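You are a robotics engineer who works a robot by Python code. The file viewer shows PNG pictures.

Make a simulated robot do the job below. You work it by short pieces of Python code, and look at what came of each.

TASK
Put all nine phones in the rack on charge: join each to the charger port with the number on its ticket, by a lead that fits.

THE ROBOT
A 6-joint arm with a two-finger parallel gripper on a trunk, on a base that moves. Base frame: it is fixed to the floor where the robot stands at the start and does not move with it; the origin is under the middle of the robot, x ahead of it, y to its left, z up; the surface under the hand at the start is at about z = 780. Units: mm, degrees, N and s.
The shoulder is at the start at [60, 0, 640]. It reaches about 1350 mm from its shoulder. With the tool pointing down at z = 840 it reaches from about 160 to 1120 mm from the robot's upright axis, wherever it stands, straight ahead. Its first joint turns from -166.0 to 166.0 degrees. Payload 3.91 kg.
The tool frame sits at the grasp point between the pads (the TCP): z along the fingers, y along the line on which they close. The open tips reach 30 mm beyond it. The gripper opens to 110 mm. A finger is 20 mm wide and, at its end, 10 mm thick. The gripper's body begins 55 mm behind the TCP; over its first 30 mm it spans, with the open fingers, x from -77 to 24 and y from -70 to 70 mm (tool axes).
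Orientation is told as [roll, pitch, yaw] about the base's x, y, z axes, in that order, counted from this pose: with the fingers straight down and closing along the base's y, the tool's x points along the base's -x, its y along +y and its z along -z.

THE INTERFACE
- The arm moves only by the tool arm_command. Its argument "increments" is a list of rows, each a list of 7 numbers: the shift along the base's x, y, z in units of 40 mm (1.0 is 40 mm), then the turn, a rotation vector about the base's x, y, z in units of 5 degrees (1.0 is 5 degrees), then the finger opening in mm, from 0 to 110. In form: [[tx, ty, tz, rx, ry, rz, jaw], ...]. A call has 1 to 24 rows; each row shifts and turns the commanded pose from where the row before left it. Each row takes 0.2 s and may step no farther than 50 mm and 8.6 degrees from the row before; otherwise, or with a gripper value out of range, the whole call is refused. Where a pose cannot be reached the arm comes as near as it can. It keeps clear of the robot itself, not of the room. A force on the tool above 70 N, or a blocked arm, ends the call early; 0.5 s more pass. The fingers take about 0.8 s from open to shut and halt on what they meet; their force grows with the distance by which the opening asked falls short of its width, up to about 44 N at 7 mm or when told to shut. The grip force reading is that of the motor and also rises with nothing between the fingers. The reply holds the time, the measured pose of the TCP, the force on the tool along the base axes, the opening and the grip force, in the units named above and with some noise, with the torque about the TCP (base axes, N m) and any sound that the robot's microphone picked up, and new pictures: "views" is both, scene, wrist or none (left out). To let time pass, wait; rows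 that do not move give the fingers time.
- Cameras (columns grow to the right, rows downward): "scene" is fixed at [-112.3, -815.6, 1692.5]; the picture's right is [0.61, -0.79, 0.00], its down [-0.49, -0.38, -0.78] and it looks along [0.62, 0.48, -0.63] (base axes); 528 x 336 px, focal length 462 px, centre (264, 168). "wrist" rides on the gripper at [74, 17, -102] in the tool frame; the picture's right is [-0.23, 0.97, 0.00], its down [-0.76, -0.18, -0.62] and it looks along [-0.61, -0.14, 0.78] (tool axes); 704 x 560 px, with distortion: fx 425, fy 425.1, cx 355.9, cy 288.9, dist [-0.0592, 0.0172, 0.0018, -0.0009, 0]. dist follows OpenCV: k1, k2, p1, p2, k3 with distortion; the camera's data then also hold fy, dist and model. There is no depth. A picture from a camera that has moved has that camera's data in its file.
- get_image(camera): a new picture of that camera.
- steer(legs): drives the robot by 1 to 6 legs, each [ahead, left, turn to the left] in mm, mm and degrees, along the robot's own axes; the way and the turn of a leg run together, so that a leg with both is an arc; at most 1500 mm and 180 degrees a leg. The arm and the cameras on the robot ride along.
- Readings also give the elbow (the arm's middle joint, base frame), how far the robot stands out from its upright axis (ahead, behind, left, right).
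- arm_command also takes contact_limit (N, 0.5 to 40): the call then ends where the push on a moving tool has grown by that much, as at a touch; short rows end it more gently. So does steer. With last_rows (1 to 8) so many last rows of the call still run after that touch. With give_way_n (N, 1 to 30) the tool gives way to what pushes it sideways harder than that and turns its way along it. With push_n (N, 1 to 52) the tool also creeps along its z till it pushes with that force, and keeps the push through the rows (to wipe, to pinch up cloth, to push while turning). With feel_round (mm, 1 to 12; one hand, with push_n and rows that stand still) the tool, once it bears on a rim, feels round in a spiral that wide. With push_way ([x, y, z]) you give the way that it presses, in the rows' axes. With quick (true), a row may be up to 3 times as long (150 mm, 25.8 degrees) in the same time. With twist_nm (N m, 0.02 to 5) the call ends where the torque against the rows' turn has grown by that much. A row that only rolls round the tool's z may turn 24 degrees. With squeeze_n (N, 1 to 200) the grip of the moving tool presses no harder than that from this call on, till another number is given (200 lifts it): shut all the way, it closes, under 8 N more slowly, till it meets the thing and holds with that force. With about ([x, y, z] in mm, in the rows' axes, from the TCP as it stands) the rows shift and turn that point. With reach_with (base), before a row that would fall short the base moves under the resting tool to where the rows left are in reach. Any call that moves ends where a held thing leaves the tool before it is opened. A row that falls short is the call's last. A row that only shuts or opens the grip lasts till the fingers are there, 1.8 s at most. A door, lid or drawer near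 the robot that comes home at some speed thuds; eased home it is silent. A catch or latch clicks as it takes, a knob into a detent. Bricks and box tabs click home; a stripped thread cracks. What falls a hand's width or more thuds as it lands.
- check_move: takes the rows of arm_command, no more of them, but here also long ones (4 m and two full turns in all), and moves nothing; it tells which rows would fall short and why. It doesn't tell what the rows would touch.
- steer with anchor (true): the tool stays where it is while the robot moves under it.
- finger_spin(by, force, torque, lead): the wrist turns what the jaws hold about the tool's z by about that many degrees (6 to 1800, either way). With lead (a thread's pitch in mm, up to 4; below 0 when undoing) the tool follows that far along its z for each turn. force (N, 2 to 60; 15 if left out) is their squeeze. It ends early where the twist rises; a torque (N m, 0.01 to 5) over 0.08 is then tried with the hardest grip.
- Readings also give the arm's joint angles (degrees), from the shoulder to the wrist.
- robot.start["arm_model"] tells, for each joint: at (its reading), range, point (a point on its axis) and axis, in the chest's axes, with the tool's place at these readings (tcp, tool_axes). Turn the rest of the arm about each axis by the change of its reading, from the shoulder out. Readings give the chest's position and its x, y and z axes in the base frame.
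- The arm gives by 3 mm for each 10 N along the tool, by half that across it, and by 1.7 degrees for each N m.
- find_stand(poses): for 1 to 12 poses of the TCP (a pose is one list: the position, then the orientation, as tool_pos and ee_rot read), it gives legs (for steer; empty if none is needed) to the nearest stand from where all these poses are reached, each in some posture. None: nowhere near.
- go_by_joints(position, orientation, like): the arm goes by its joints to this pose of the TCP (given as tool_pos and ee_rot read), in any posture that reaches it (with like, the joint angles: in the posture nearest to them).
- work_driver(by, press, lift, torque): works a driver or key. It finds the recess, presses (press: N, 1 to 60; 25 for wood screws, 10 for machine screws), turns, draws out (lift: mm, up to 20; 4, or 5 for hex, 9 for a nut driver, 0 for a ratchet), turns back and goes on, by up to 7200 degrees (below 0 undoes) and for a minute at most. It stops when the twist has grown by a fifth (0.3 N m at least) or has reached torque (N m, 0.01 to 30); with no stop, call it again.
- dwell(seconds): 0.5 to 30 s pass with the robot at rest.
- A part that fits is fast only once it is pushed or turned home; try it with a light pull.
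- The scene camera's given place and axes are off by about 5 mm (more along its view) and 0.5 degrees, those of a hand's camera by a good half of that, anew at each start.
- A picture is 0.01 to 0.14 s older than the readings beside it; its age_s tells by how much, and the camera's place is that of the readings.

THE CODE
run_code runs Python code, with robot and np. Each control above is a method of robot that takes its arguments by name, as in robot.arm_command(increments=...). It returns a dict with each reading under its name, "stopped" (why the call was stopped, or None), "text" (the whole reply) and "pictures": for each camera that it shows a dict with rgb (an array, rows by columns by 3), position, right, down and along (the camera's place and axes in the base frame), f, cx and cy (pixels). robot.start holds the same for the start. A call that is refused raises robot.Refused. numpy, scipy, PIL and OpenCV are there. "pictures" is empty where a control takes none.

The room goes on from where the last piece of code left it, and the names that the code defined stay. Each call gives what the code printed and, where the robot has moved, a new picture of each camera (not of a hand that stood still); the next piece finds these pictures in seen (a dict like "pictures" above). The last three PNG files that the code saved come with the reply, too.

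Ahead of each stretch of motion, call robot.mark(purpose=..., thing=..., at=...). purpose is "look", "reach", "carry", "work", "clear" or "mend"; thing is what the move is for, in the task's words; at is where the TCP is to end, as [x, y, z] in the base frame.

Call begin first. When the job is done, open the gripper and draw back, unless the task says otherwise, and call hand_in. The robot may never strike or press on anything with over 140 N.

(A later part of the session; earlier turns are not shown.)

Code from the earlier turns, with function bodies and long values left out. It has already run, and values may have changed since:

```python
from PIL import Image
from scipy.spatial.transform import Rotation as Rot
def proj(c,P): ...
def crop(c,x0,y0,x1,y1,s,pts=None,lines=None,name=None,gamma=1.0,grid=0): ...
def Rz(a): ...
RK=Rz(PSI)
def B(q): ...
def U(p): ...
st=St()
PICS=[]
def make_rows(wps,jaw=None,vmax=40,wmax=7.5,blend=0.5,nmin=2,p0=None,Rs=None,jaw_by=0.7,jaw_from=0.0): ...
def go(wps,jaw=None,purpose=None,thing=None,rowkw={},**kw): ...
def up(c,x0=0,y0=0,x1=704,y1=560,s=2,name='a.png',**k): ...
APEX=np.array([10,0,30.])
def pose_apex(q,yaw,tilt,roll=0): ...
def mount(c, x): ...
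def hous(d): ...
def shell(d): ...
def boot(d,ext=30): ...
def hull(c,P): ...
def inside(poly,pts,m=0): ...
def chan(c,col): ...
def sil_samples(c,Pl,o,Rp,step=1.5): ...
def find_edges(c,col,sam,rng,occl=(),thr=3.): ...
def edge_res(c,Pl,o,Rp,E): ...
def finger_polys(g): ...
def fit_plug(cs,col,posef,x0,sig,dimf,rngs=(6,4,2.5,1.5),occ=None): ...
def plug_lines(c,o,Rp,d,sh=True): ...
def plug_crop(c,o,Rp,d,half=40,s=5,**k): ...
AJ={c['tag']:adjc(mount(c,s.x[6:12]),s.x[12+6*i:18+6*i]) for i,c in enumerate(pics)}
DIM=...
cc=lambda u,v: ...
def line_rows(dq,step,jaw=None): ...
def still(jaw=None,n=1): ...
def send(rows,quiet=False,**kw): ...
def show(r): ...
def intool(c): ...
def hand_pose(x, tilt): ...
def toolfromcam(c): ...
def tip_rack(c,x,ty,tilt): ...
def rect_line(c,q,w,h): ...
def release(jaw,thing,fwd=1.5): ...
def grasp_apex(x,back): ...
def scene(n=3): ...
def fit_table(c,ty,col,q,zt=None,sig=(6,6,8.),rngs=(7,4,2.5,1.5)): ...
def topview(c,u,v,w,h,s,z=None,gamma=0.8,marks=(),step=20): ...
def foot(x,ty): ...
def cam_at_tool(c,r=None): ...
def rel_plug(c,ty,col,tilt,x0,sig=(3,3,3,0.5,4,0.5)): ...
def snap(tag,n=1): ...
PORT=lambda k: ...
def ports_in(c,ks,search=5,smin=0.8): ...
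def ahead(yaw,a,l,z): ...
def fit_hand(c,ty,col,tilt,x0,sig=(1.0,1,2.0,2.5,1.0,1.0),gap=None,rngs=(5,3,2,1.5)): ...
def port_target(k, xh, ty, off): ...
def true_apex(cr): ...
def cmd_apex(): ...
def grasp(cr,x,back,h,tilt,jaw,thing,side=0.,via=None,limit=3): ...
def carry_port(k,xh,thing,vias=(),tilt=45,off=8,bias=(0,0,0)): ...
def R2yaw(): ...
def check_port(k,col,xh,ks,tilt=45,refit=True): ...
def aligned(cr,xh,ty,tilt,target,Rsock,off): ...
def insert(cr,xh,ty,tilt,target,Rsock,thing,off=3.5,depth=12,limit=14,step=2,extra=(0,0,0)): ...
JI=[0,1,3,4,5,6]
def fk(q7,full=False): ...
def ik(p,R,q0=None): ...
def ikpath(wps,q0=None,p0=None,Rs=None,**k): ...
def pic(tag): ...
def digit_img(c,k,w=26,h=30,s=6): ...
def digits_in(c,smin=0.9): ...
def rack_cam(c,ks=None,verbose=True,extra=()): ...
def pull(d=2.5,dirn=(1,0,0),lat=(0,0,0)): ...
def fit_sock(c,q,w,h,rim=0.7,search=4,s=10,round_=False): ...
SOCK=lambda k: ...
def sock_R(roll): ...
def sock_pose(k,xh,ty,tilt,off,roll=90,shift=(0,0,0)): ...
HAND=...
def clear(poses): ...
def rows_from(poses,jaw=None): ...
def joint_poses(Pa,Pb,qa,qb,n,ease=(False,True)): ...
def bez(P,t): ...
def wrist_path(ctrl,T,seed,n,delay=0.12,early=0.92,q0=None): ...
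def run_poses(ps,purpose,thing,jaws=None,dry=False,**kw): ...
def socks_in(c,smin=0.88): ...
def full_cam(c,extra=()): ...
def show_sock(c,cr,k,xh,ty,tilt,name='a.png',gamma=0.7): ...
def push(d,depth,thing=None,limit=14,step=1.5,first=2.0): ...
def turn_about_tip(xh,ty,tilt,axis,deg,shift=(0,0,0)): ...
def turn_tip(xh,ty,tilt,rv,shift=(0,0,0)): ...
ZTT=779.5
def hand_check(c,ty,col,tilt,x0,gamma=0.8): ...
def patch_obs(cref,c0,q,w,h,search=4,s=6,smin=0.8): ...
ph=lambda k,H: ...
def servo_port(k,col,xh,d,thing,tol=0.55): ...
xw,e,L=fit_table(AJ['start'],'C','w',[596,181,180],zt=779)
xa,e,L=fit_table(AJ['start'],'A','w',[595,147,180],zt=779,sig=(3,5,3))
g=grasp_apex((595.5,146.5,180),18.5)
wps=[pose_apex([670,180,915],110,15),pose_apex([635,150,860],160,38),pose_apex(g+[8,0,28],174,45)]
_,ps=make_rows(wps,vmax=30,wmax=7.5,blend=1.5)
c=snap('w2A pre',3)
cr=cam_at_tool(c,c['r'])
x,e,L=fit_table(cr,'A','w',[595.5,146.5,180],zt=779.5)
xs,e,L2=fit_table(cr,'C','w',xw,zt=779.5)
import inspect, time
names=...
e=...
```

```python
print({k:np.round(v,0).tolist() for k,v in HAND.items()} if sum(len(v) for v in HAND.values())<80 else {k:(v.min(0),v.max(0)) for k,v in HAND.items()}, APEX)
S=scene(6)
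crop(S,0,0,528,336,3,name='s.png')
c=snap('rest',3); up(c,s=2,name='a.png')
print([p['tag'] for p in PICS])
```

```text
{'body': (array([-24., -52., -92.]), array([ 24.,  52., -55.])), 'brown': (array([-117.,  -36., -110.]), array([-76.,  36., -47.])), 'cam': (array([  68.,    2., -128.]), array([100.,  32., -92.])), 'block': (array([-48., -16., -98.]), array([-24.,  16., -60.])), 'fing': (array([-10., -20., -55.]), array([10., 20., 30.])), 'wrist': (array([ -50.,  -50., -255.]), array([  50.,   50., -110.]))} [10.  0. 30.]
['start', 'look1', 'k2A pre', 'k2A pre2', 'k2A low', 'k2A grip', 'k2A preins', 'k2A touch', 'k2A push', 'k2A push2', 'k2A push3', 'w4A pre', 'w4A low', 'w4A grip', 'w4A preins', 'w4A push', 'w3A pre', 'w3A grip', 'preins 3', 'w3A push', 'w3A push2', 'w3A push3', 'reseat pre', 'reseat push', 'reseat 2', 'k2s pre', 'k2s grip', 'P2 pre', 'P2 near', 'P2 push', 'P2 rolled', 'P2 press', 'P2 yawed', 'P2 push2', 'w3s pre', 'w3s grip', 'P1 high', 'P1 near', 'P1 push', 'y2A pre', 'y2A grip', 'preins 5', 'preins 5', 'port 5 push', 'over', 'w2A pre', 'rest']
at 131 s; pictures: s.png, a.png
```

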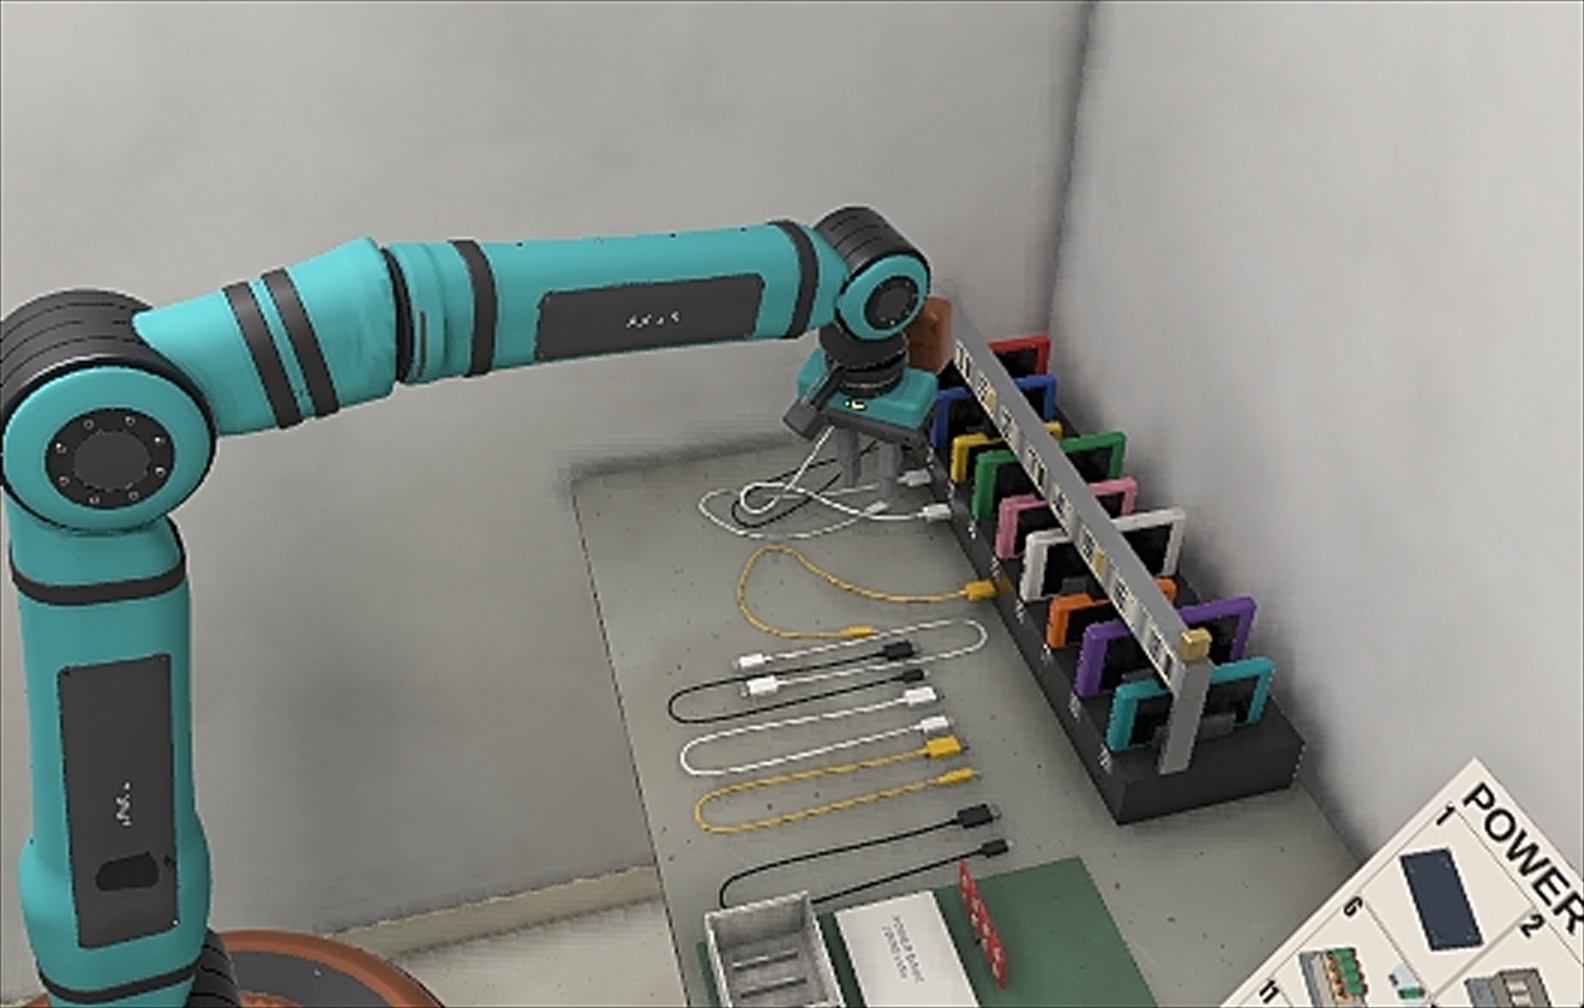

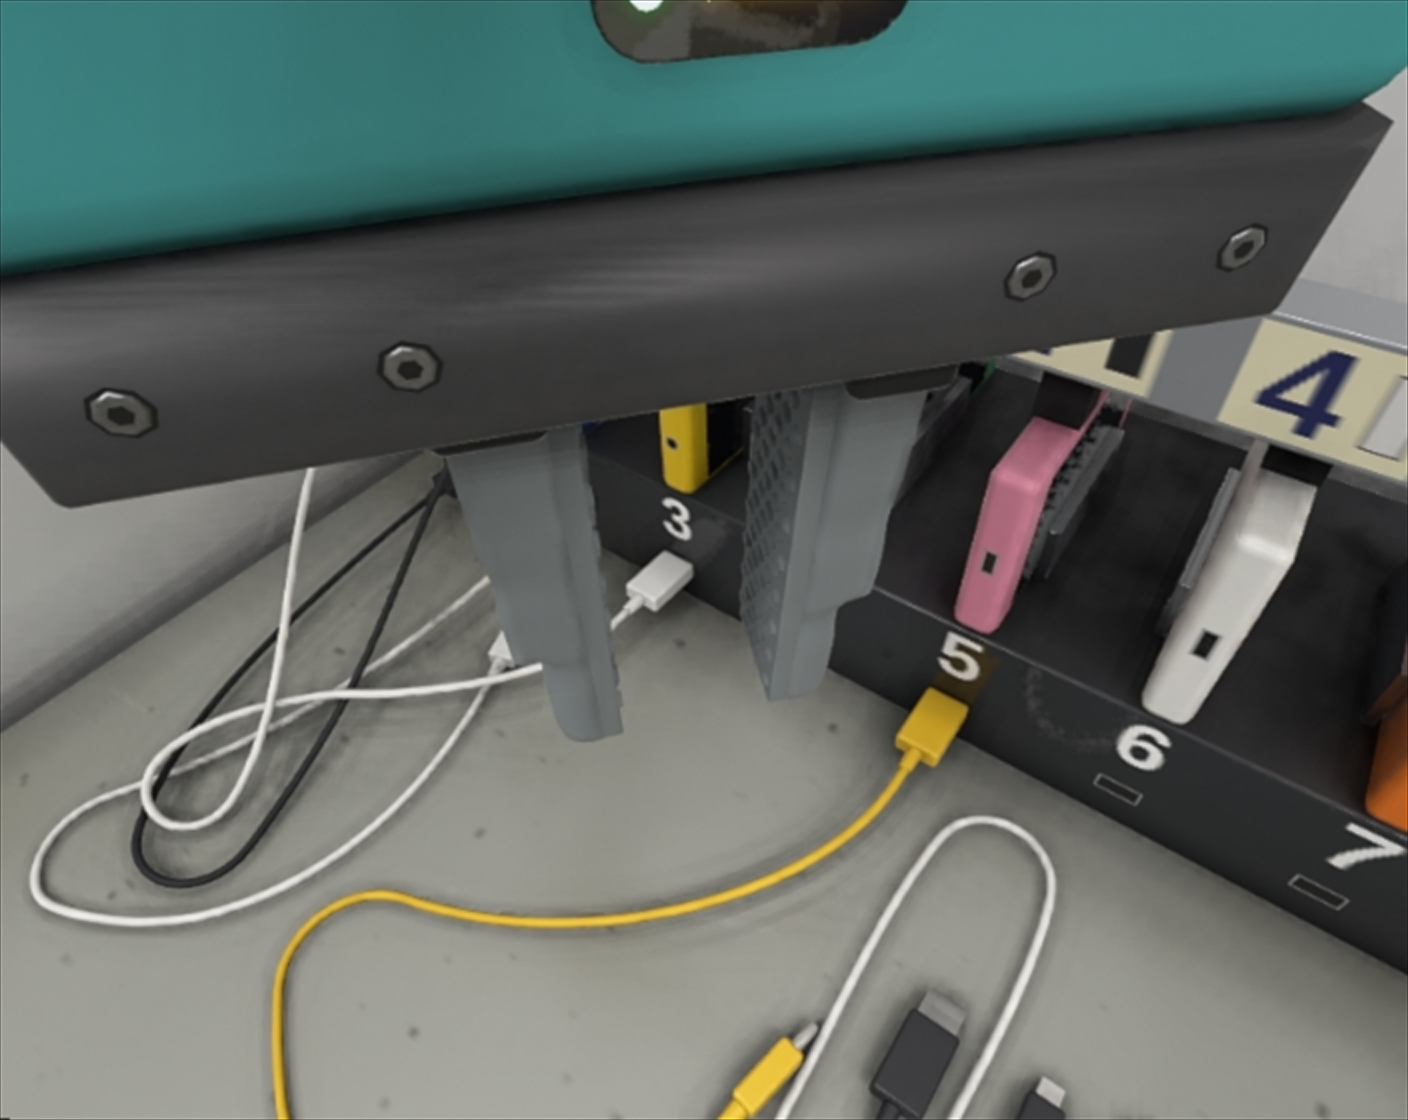

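```python
def try_pose(q,yaw,tilt,roll=0,via=True):
    ps=[pose_apex([680,190,900],(50+yaw)/2,15),pose_apex(np.array(q)+ahead(yaw,-8,0,27),yaw,tilt,roll),pose_apex(q,yaw,tilt,roll)]
    t=robot.check_move(increments=rows_from(ps))['text']
    qq=None
    for p,R in ps: qq=ik(p,R,qq)
    return 'every row' in t,qq[JI],t
for tilt in (45,42,40):
    for yaw in (140,148,152,156,160,165,170):
        ok,q,t=try_pose([615,146,ZTT+3.6],yaw,tilt)
        print(tilt,yaw,ok,q,'' if ok else t[:60])
```

```text
45 140 True [  36.56   14.92  106.3    27.55   95.29 -145.98] 
45 148 True [  35.11   16.09  104.64   23.6    98.15 -150.87] 
45 152 True [  34.35   16.61  103.9    21.57   99.43 -153.39] 
45 156 True [  33.57   17.08  103.22   19.49  100.59 -155.95] 
45 160 True [  32.77   17.51  102.61   17.38  101.65 -158.57] 
45 165 False [  31.75   17.97  101.94   14.68  102.8  -161.9 ] would fall short: row 2, 3 (row 2: the arm would meet the ro
45 170 False [  30.71   18.36  101.38   11.93  103.76 -165.3 ] would fall short: row 2, 3 (row 2: the arm would meet the ro
42 140 True [  36.05   13.96  106.69   26.16   93.12 -145.46] 
42 148 True [  34.68   15.08  105.13   22.41   95.87 -150.5 ] 
42 152 True [  33.96   15.58  104.43   20.47   97.09 -153.08] 
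42 156 True [  33.22   16.03  103.79   18.5    98.21 -155.71] 
42 160 True [  32.46   16.44  103.21   16.48   99.22 -158.37] 
42 165 True [  31.49   16.88  102.58   13.92  100.33 -161.76] 
42 170 False [  30.5    17.25  102.05   11.31  101.25 -165.19] would fall short: row 2 (row 2: the arm would meet the robot
40 140 True [  35.69   13.32  106.97   25.22   91.66 -145.08] 
40 148 True [  34.38   14.41  105.48   21.6    94.33 -150.22] 
40 152 True [  33.68   14.89  104.81   19.73   95.52 -152.85] 
40 156 True [  32.97   15.33  104.2    17.82   96.61 -155.52] 
40 160 True [  32.24   15.72  103.64   15.88   97.59 -158.22] 
40 165 True [  31.31   16.15  103.04   13.41   98.66 -161.64] 
40 170 True [  30.35   16.51  102.53   10.89   99.55 -165.11]
at 131 s; pictures: scene, wrist
```

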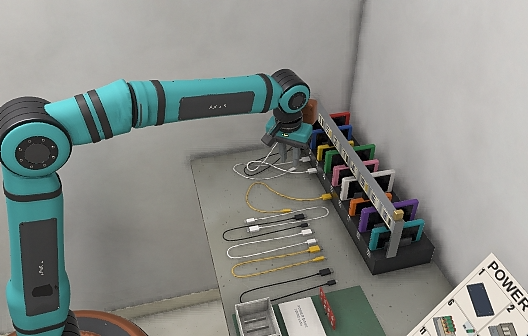

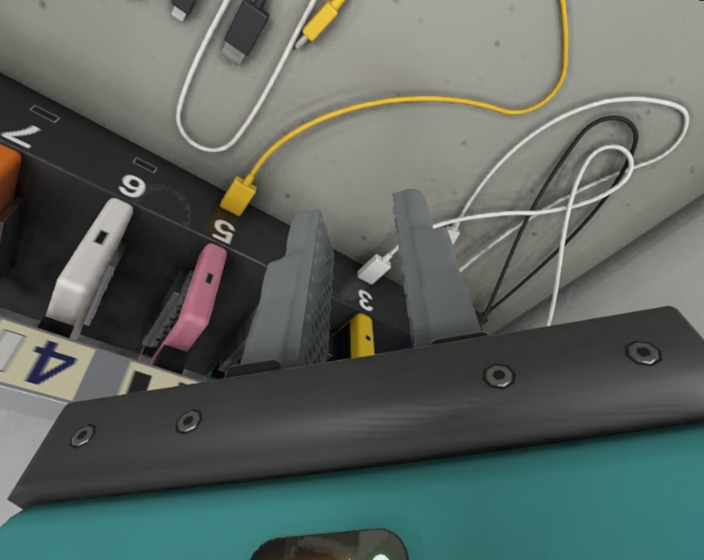

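```python
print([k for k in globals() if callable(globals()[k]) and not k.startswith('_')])
def ray_z(c,px,z):
    d=np.array(c['along'])+np.array(c['right'])*(px[0]-c['cx'])/c['f']+np.array(c['down'])*(px[1]-c['cy'])/c['f']
    p=np.array(c['position']); return U(p+d*(z-p[2])/d[2])
print(ray_z(S,(1180/3,772/3),837), ray_z(S,(1163/3,772/3),837))
for z in (940,950,960,970,980): print(z,ray_z(S,(1178/3,660/3),z),ray_z(S,(957/3,318/3),z))
T=pose_apex([615,146,ZTT+3.8],162,43); q=ik(*T,np.array([32,16,0,103,16,99,-158.]))
p,R,pts=fk(q,True); print(q[JI]); print([np.round(U(x)) for x in pts]); clear([T])
```

```text
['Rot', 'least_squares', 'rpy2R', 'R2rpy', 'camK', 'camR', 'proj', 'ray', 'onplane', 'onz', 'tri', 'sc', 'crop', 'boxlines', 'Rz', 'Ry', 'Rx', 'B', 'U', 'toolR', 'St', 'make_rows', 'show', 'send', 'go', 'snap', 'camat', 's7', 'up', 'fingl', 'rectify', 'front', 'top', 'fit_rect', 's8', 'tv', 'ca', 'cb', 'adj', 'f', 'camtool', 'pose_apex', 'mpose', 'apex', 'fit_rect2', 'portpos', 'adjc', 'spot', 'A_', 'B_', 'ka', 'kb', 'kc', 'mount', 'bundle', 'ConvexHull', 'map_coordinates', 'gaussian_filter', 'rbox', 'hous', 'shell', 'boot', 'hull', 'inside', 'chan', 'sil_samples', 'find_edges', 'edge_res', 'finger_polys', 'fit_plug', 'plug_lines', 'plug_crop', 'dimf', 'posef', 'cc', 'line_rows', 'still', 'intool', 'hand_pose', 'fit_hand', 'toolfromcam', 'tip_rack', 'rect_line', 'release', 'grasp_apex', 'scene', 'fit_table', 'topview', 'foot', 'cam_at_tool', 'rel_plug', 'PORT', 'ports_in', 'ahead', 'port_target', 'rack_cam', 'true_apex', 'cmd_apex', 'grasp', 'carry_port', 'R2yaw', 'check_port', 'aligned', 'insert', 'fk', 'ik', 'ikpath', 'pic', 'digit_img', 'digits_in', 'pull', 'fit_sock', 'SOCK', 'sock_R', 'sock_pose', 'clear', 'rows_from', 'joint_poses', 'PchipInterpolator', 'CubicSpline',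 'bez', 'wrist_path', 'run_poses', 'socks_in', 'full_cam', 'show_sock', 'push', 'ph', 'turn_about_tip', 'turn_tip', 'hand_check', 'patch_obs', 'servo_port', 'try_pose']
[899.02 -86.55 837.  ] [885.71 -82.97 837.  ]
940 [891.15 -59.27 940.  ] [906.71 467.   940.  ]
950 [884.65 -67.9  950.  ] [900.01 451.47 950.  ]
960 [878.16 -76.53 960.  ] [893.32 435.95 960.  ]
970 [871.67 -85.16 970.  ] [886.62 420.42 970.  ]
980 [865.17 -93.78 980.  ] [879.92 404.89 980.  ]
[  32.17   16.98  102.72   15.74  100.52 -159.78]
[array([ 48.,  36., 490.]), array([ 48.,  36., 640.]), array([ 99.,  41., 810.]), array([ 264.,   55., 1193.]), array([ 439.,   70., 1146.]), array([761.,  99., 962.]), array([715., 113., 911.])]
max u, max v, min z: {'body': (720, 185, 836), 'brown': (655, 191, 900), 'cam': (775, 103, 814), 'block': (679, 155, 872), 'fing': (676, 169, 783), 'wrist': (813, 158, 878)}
at 131 s; pictures: none, as the robot has not moved
```

```python
g=np.array([615,146.4,ZTT+3.8])
w=[pose_apex([665,180,880],112,22),pose_apex(g+ahead(162,-5,0,24),162,43)]
rows,ps=make_rows(w,vmax=30,wmax=7.5,blend=1.0)
r=run_poses(ps,'reach','white lead for phone 6, big plug')
if r:
    c=snap('w2A pre',4); cr=cam_at_tool(c,c['r'])
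    x,e,L=fit_table(cr,'A','w',[596.4,146.4,180.8],zt=ZTT); print(x,e,'apex',true_apex(cr),cmd_apex())
    up(c,230,60,480,300,5,lines=L)
```

```text
max step 12.88696561550617 7.671609361494526 17
max u, max v, min z: {'body': (772, 261, 860), 'brown': (815, 324, 924), 'cam': (780, 169, 838), 'block': (758, 258, 896), 'fing': (746, 241, 807), 'wrist': (818, 250, 902)}
every row is in reach
t 134.6 | apex [620.24 144.22 807.99] err [ 0.58 -0.66  0.64] rot err [-0.01  0.21 -0.13] | F [-0.32 -0.24  0.7 ] T [ 0.02 -0.02  0.02] gap 24.9 gf 0.1 J [32.4, 16.0, 0.0, 100.9, 15.8, 103.1, -159.1]
[591.78 146.8  180.28] (0.13, 83) apex [620.24 144.22 807.99] [619.76 144.85 807.3 ]
at 135 s; pictures: scene, wrist, a.png
```

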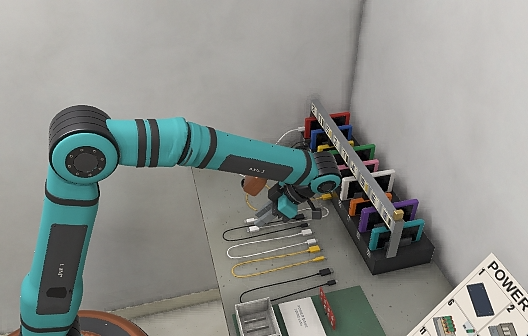

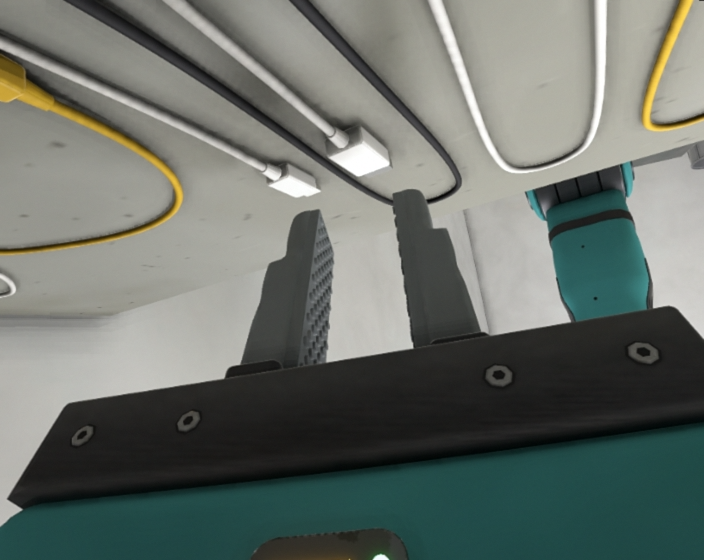

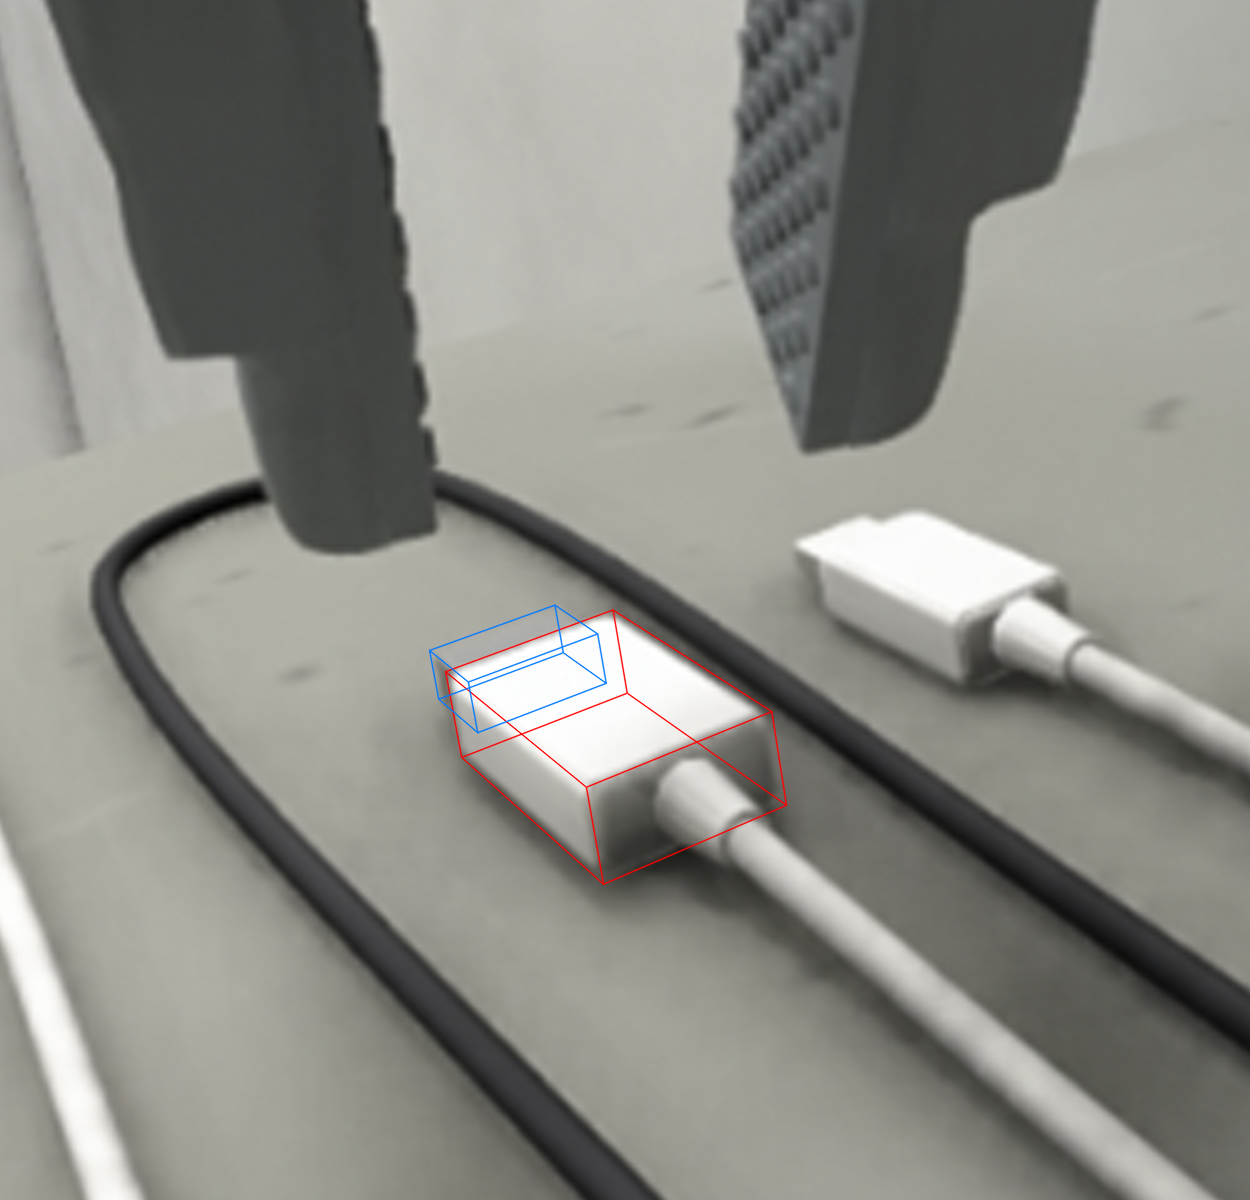

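```python
for dz in (-2,-1,0,1,2,3,4):
    xx,e,L=fit_table(cr,'A','w',[591.8+2.2*dz,146.8,180.3],zt=ZTT+dz,rngs=(2.5,1.5,1.5)); 
    x2,e2,L2=fit_table(cr,'C','w',[592+2.2*dz,181-0.6*dz,180.3],zt=ZTT+dz,rngs=(5,3,2,1.5)); print(dz,xx,e,'|',x2,e2)
o=topview(cr,640,130,220,260,4,z=ZTT+1.8); 
cs=pic('over'); o2=topview(cam_at_tool(cs,cs['r']),640,130,220,260,4,z=ZTT+1.8)
cs=pic('look1'); o3=topview(cs,640,130,220,260,4,z=ZTT+1.8)
Image.fromarray(np.hstack([o,o3])).save('a.png')
```

```text
-2 [587.45 148.31 180.14] (0.27, 74) | [585.72 183.32 178.75] (0.46, 61)
-1 [589.65 147.56 180.28] (0.18, 78) | [587.67 182.12 178.78] (0.43, 63)
0 [591.78 146.81 180.28] (0.14, 83) | [589.69 180.94 178.73] (0.44, 61)
1 [593.83 146.12 180.04] (0.26, 83) | [592.27 179.69 179.01] (0.44, 59)
2 [595.95 145.76 179.32] (0.31, 84) | [594.5  178.51 178.94] (0.47, 61)
3 [598.13 145.9  180.34] (0.37, 71) | [596.62 177.35 178.82] (0.52, 61)
4 [600.07 148.19 178.73] (0.38, 46) | [598.6  176.28 178.19] (0.59, 61)
at 135 s; pictures: a.png
```

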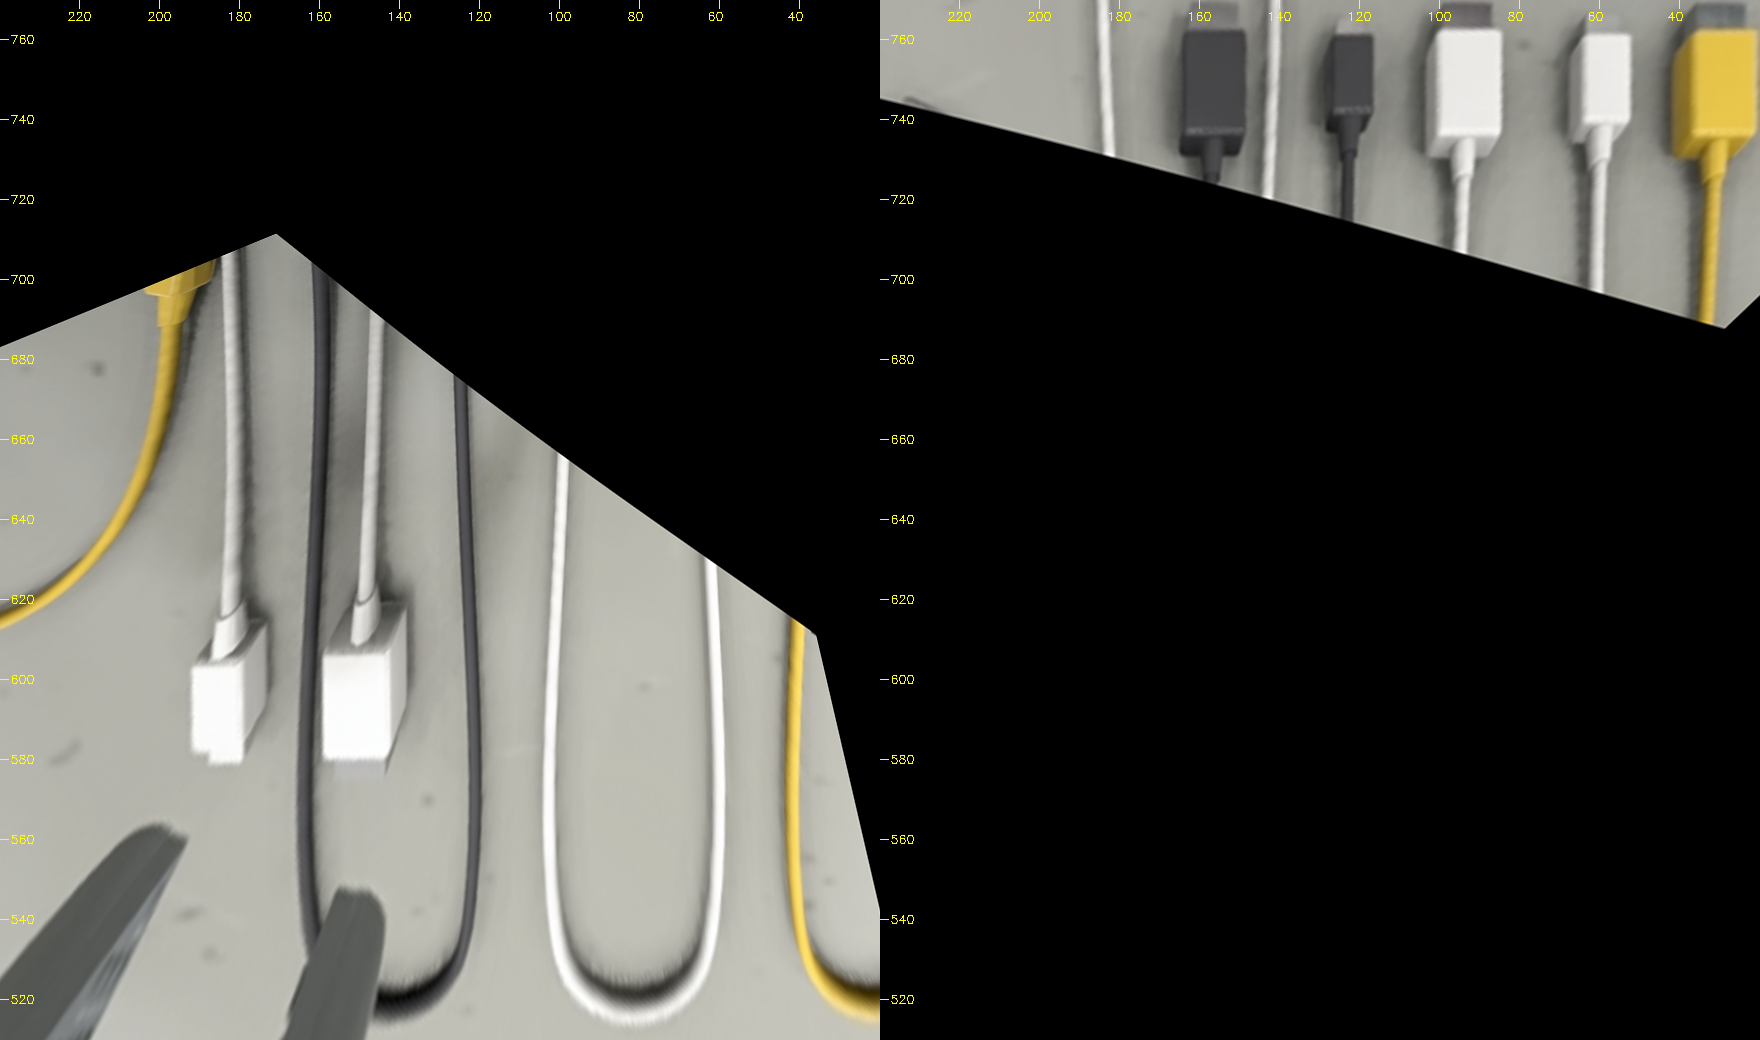

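```python
x=np.array([591.6,146.85,180.3])
g=grasp_apex(x,18.7); g[2]=ZTT+3.5
g=g+cmd_apex()-true_apex(cr)
r=go([pose_apex(g+ahead(162,-1,0,9),162,43),pose_apex(g,162,43)],jaw=25,purpose='reach',thing='white lead for phone 6, big plug',rowkw=dict(vmax=5,wmax=2.5,blend=0.5),contact_limit=3)
c=snap('w2A low',3); cr=cam_at_tool(c,c['r'])
x,e,L=fit_table(cr,'A','w',x,zt=ZTT,rngs=(4,2.5,1.5)); print(x,e,'apex',true_apex(cr),grasp_apex(x,18.7))
up(c,290,140,440,270,8,lines=L)
```

```text
t 136.5 | apex [611.05 147.29 783.14] err [ 1.25 -0.27  0.82] rot err [-0.07  0.02 -0.03] | F [-0.74 -0.18  0.2 ] T [-0.02 -0.02  0.  ] gap 24.9 gf 0.1 J [32.2, 16.2, 0.0, 103.5, 15.7, 100.4, -159.9]
[593.19 147.17 180.22] (0.11, 77) apex [611.05 147.29 783.14] [611.89 147.24 779.6 ]
at 136 s; pictures: scene, wrist, a.png
```

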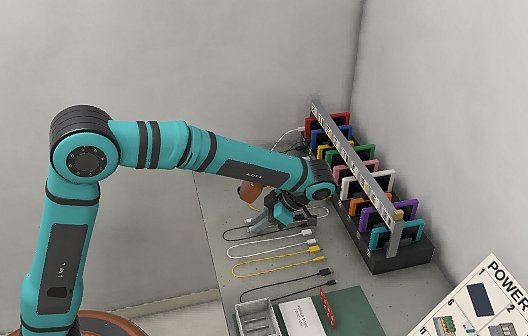

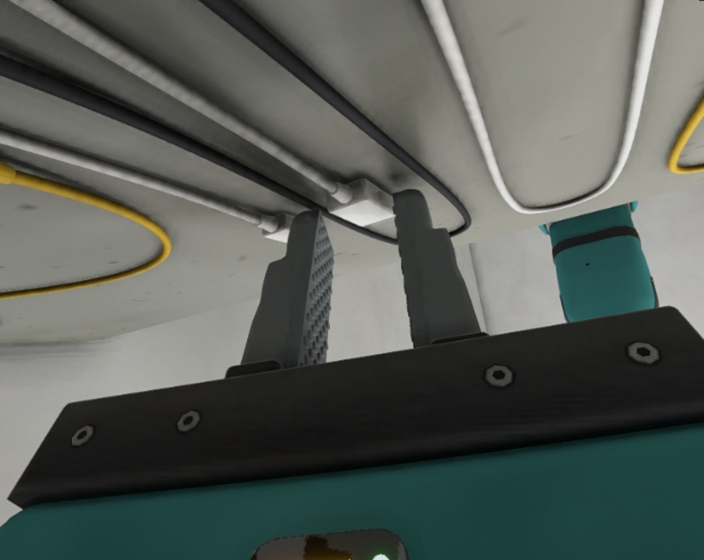

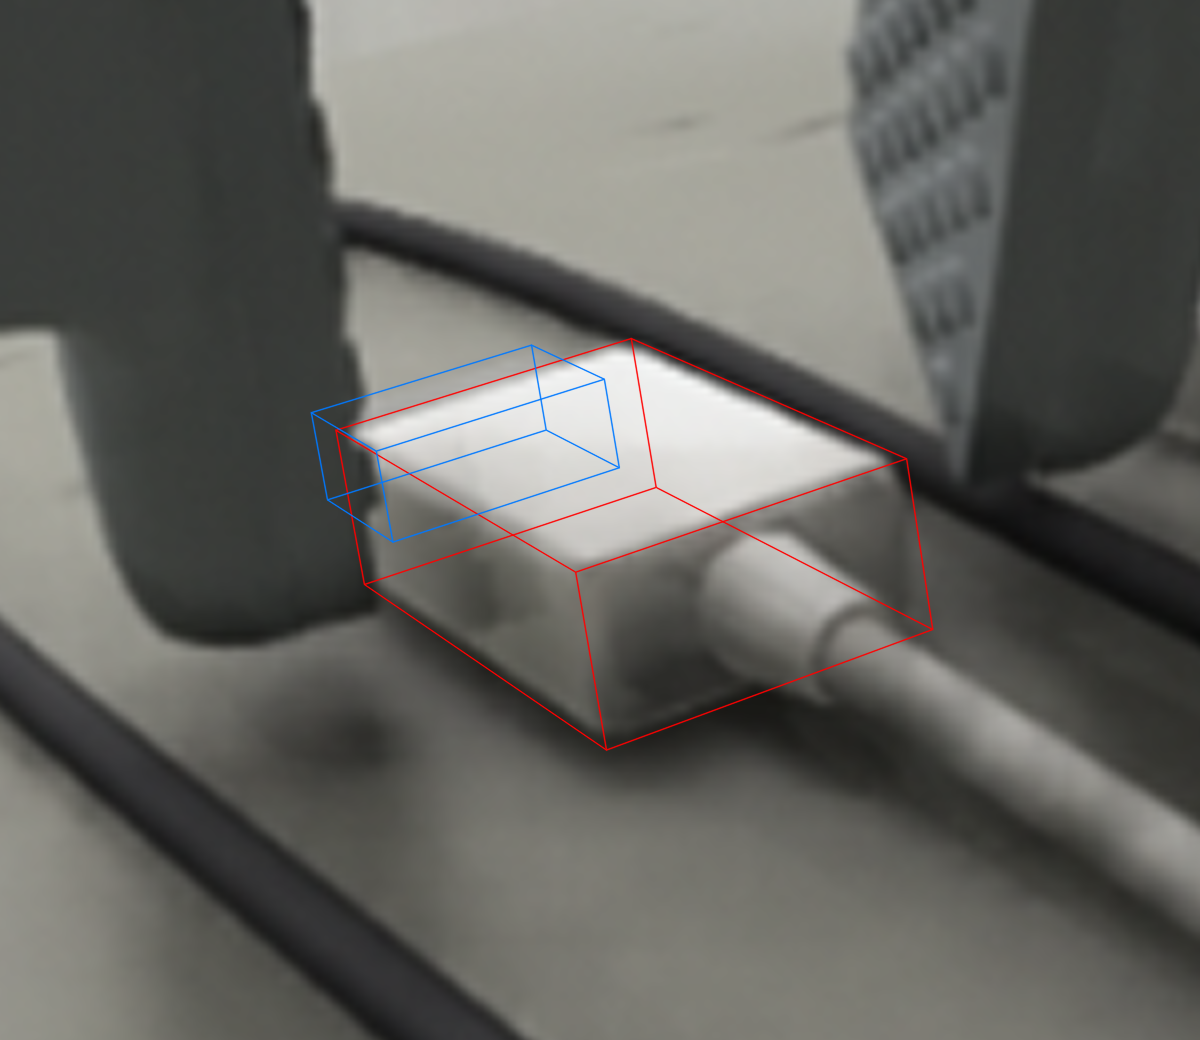

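```python
r=send(still(0,2))
c=snap('w2A grip',4)
xh=hand_check(c,'A','w',43,[18,0,0.2,0,0,0])
```

```text
t 137.2 | apex [610.61 147.51 783.39] err [ 0.93 -0.01  1.02] rot err [-0.08  0.24  0.14] | F [-0.26 -0.32  1.6 ] T [0.03 0.07 0.03] gap 14.4 gf 44.2 J [32.1, 16.2, 0.0, 103.5, 15.8, 100.6, -159.8]
    mean force: [0.06, -0.04, 1.41]
hand [18.02  0.84  0.86 -1.1   0.95  0.19] (0.35, 39)
at 137 s; pictures: scene, wrist, a.png
```

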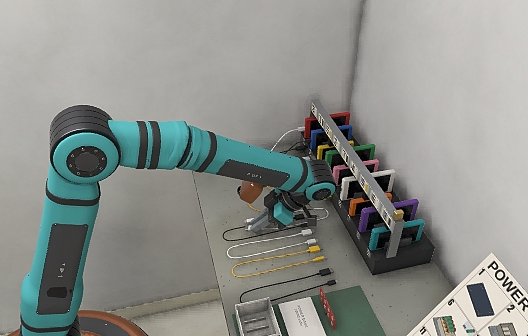

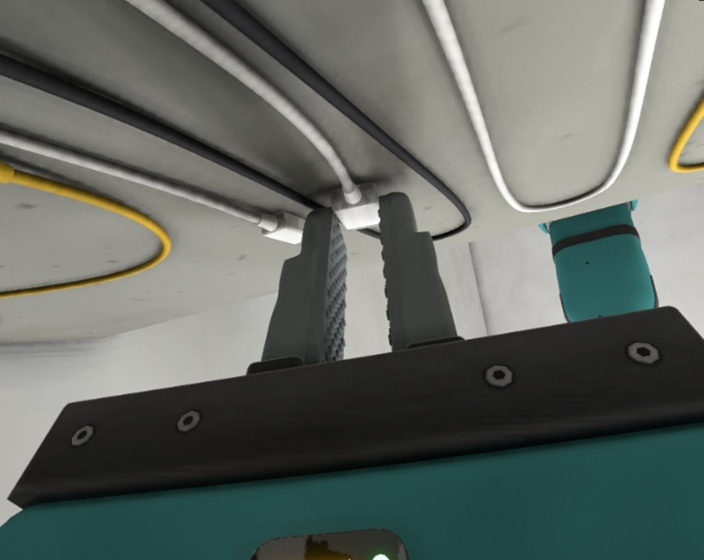

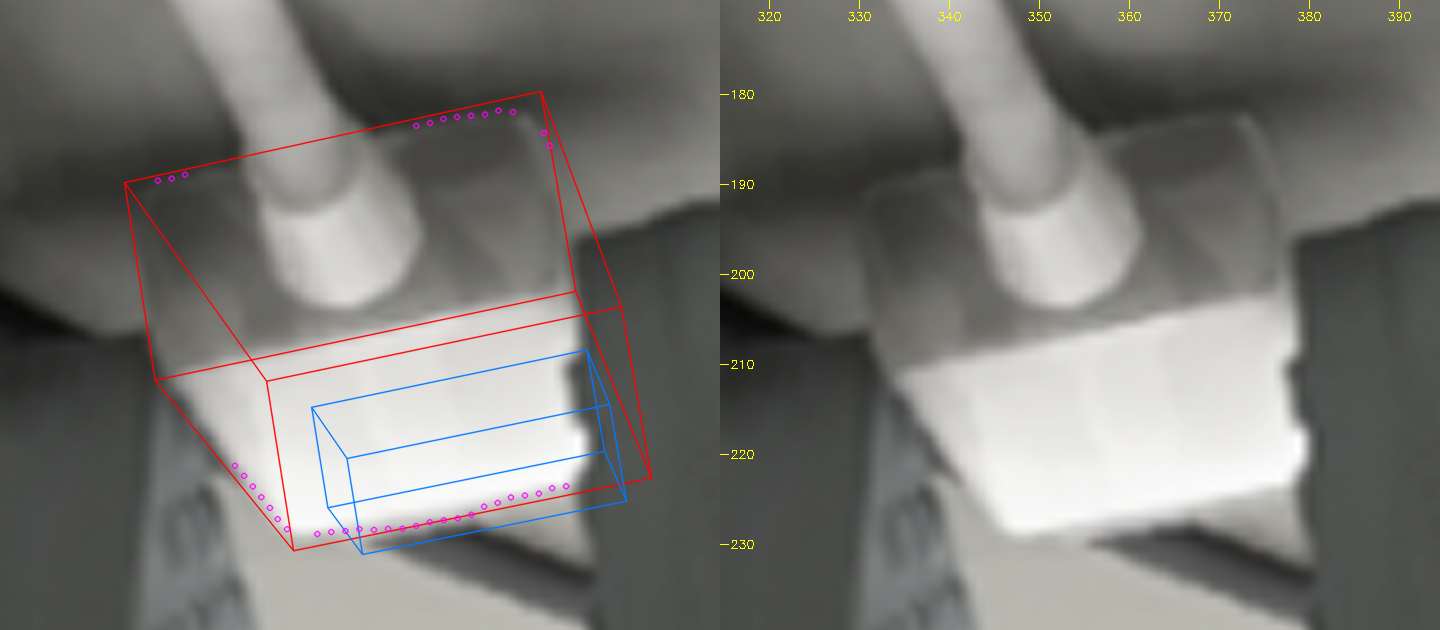

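```python
xh_w2=xh.copy()
q=cmd_apex()
w=[pose_apex(q+[1,0,20],161,42),pose_apex([635,156,875],155,33),pose_apex([662,185,975],130,32),pose_apex([680,215,1050],100,36)]
rows,ps=make_rows(w,vmax=20,wmax=6,blend=0.8)
r=run_poses(ps,'carry','white lead for phone 6, big plug to port 4')
S=scene(4); crop(S,170,60,410,320,5,name='s.png')
```

```text
max step 19.931093757365065 5.97932812720951 17
max u, max v, min z: {'body': (752, 206, 842), 'brown': (717, 276, 905), 'cam': (776, 104, 821), 'block': (704, 212, 878), 'fing': (709, 234, 789), 'wrist': (807, 166, 885)}
every row is in reach
t 141.7 | apex [ 681.74  214.22 1050.95] err [ 1.87 -0.76  0.95] rot err [-0.04  0.24  0.08] | F [-0.28 -0.46 -0.6 ] T [-0.01  0.    0.  ] gap 14.4 gf 43.6 J [32.9, 5.8, 0.0, 86.5, 35.8, 91.6, -96.0]
at 142 s; pictures: scene, wrist, s.png
```

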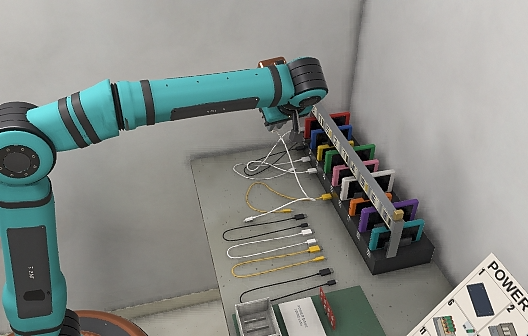

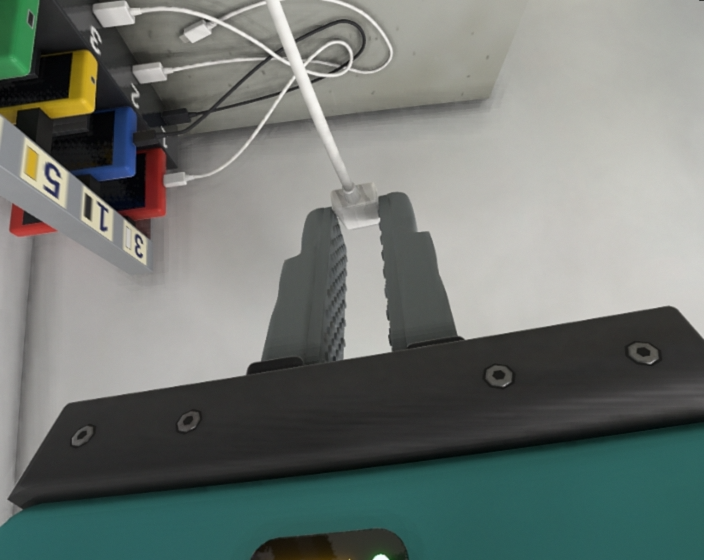

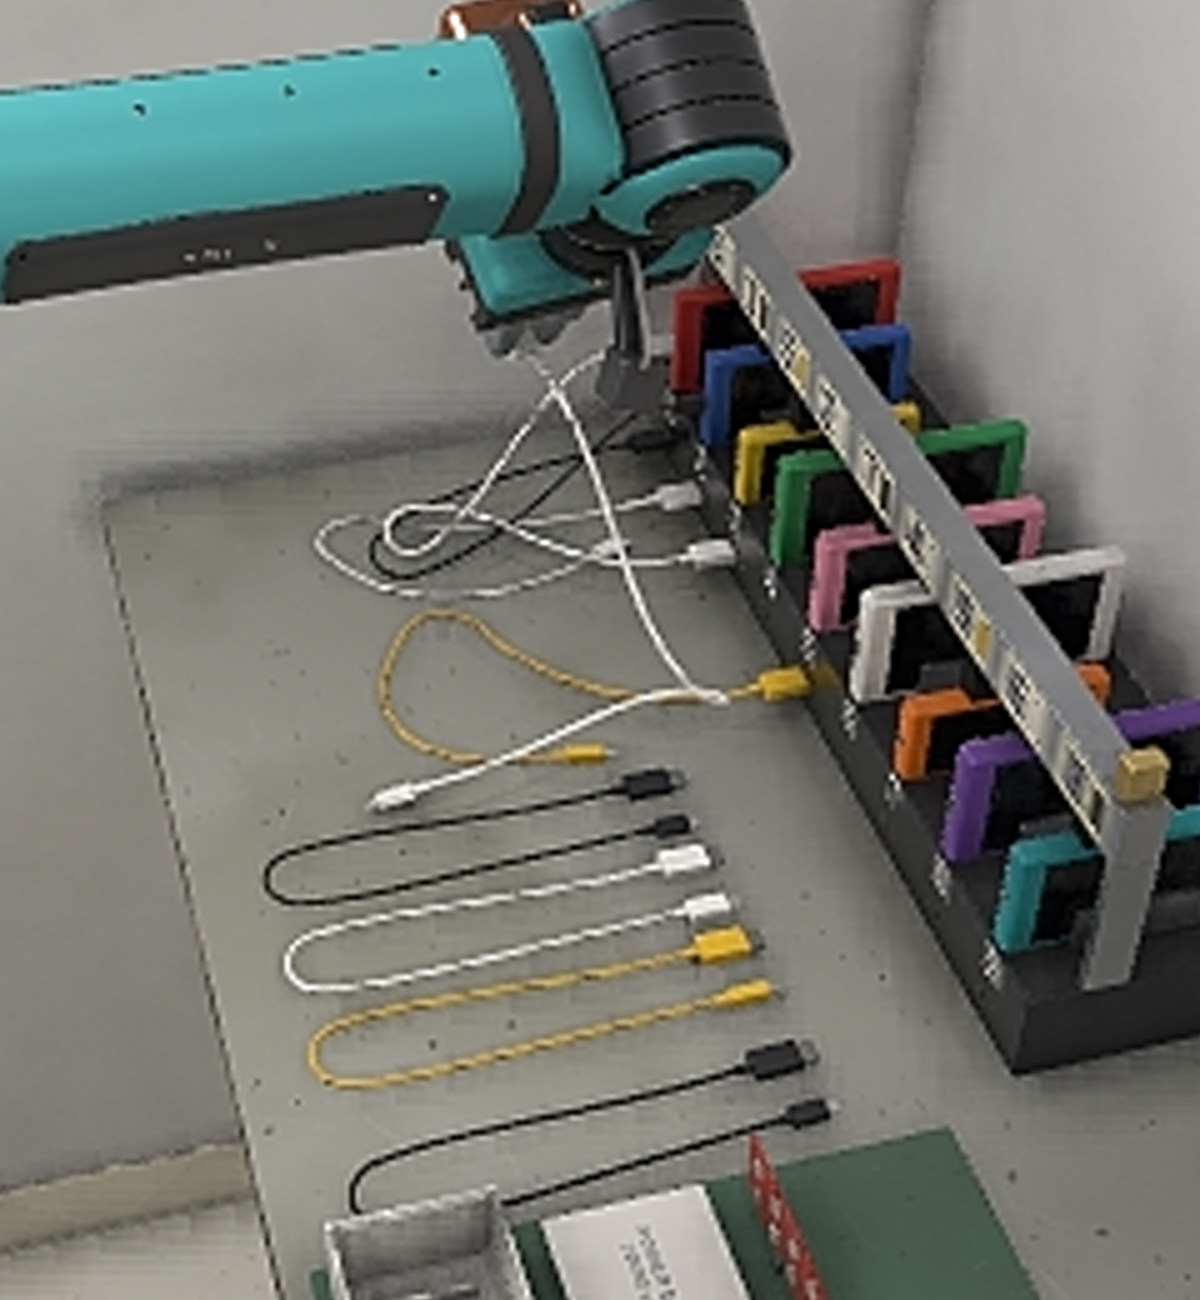

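```python
from scipy.optimize import minimize
NS=44; SL=10.0
def rest_angles(side=1):
    s=(np.arange(NS))*SL; k=np.zeros((NS,3)); w=np.clip(np.minimum(s+5-188,252-(s-5))/10,0,1); k[:,2]=side*np.pi*w/w.sum(); return k
def skew(v):
    K=np.zeros(v.shape[:-1]+(3,3)); K[...,0,1]=-v[...,2];K[...,0,2]=v[...,1];K[...,1,0]=v[...,2];K[...,1,2]=-v[...,0];K[...,2,0]=-v[...,1];K[...,2,1]=v[...,0]; return K
class Rod:
    def __init__(s,Lg=110,mp=60,tw=0.8,mu=0.6):
        s.k0=rest_angles(); s.R0=Rot.from_rotvec(s.k0).as_matrix(); s.th=np.zeros((NS,3)); s.Lg=Lg; s.mp=mp; s.tw=tw; s.mu=mu; s.P=None; s.N=None
    def fwd(s,th,p0,R0):
        D=Rot.from_rotvec(th).as_matrix(); R=R0; Rp=np.empty((NS,3,3)); P=np.empty((NS+3,3)); P[0]=p0
        for i in range(NS):
            Rp[i]=R@s.R0[i]; R=Rp[i]@D[i]; P[i+1]=P[i]+R[:,0]*SL
        P[NS+1]=P[NS]+R[:,0]*10; P[NS+2]=P[NS]+R[:,0]*32
        return P,Rp,R
    def solve(s,p0,R0,it=300):
        m=np.r_[np.full(NS+1,SL),s.mp*0.6,s.mp*0.4]; K=s.Lg**3/SL*np.array([s.tw,1,1]); zr=np.r_[np.full(NS+1,1.7),3.2,3.2]+ZTT
        Pp=s.P; Nn=s.N
        def f(x):
            th=x.reshape(NS,3)*0.01; P,Rp,R=s.fwd(th,p0,R0)
            pen=np.maximum(zr-P[:,2],0); E=0.5*(K*th**2).sum()+m@(P[:,2]-ZTT)+0.5*60*(pen**2).sum()
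            G=np.zeros_like(P); G[:,2]=m-60*pen
            if Pp is not None:
                d=(P-Pp)[:,:2]; n=np.sqrt((d**2).sum(1)+0.3**2); E+=s.mu*Nn@n; G[:,:2]+=(s.mu*Nn/n)[:,None]*d
            cF=np.cumsum(G[::-1],0)[::-1]; cM=np.cumsum(np.cross(P,G)[::-1],0)[::-1]
            T=cM[1:NS+1]-np.cross(P[:NS],cF[1:NS+1]); Tl=np.einsum('nji,nj->ni',Rp,T)
            Sx=skew(th); J=np.eye(3)+Sx/2+Sx@Sx/6
            return E/1e3,(np.einsum('nji,nj->ni',J,Tl)+K*th).ravel()*0.01/1e3
        r=minimize(f,s.th.ravel()*100,jac=True,method='L-BFGS-B',options=dict(maxiter=it,maxcor=30)); s.th=r.x.reshape(NS,3)*0.01
        s.P,_,s.Re=s.fwd(s.th,p0,R0); s.N=60*np.maximum(zr-s.P[:,2],0); return s.P
def boot_pose(p,R,xh,tilt,ty='A'):
    o,Rp=hand_pose(xh,tilt); Rr=RK.T@R@Rp; return U(p+R@o)-Rr[:,0]*(DIM[ty]['L']+6),Rr@Rz(180)
import copy
t0=time.time(); rods={}
seq=[(np.array([624.,146.8,783.3]),Rz(0))]+[boot_pose(p,R,xh_w2,43) for p,R in ps]
for Lg,mp in ((70,40),(90,40),(110,60)):
    rd=Rod(Lg,mp)
    for p0,R0_ in seq: rd.solve(p0,R0_,150)
    rods[Lg]=rd; print(Lg,rd.P[[0,11,22,33,44,46]].round(),time.time()-t0)
crop(S,200,100,360,260,7,name='s.png',lines=[(proj(S,np.array([B(q) for q in rd.P])),col) for rd,col in zip(rods.values(),((255,0,0),(0,255,0),(0,0,255)))]);
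```

```text
70 [[ 682.  202. 1053.]
 [ 709.  150.  967.]
 [ 743.  105.  876.]
 [ 718.  175.  805.]
 [ 617.  195.  781.]
 [ 585.  194.  782.]] 2.354112148284912
90 [[ 682.  202. 1053.]
 [ 703.  133.  977.]
 [ 731.   79.  891.]
 [ 693.  154.  831.]
 [ 609.  207.  787.]
 [ 581.  220.  781.]] 4.237664461135864
110 [[ 682.  202. 1053.]
 [ 700.  121.  988.]
 [ 728.   59.  909.]
 [ 686.  137.  858.]
 [ 610.  189.  797.]
 [ 586.  203.  781.]] 5.723037958145142
at 142 s; pictures: s.png
```

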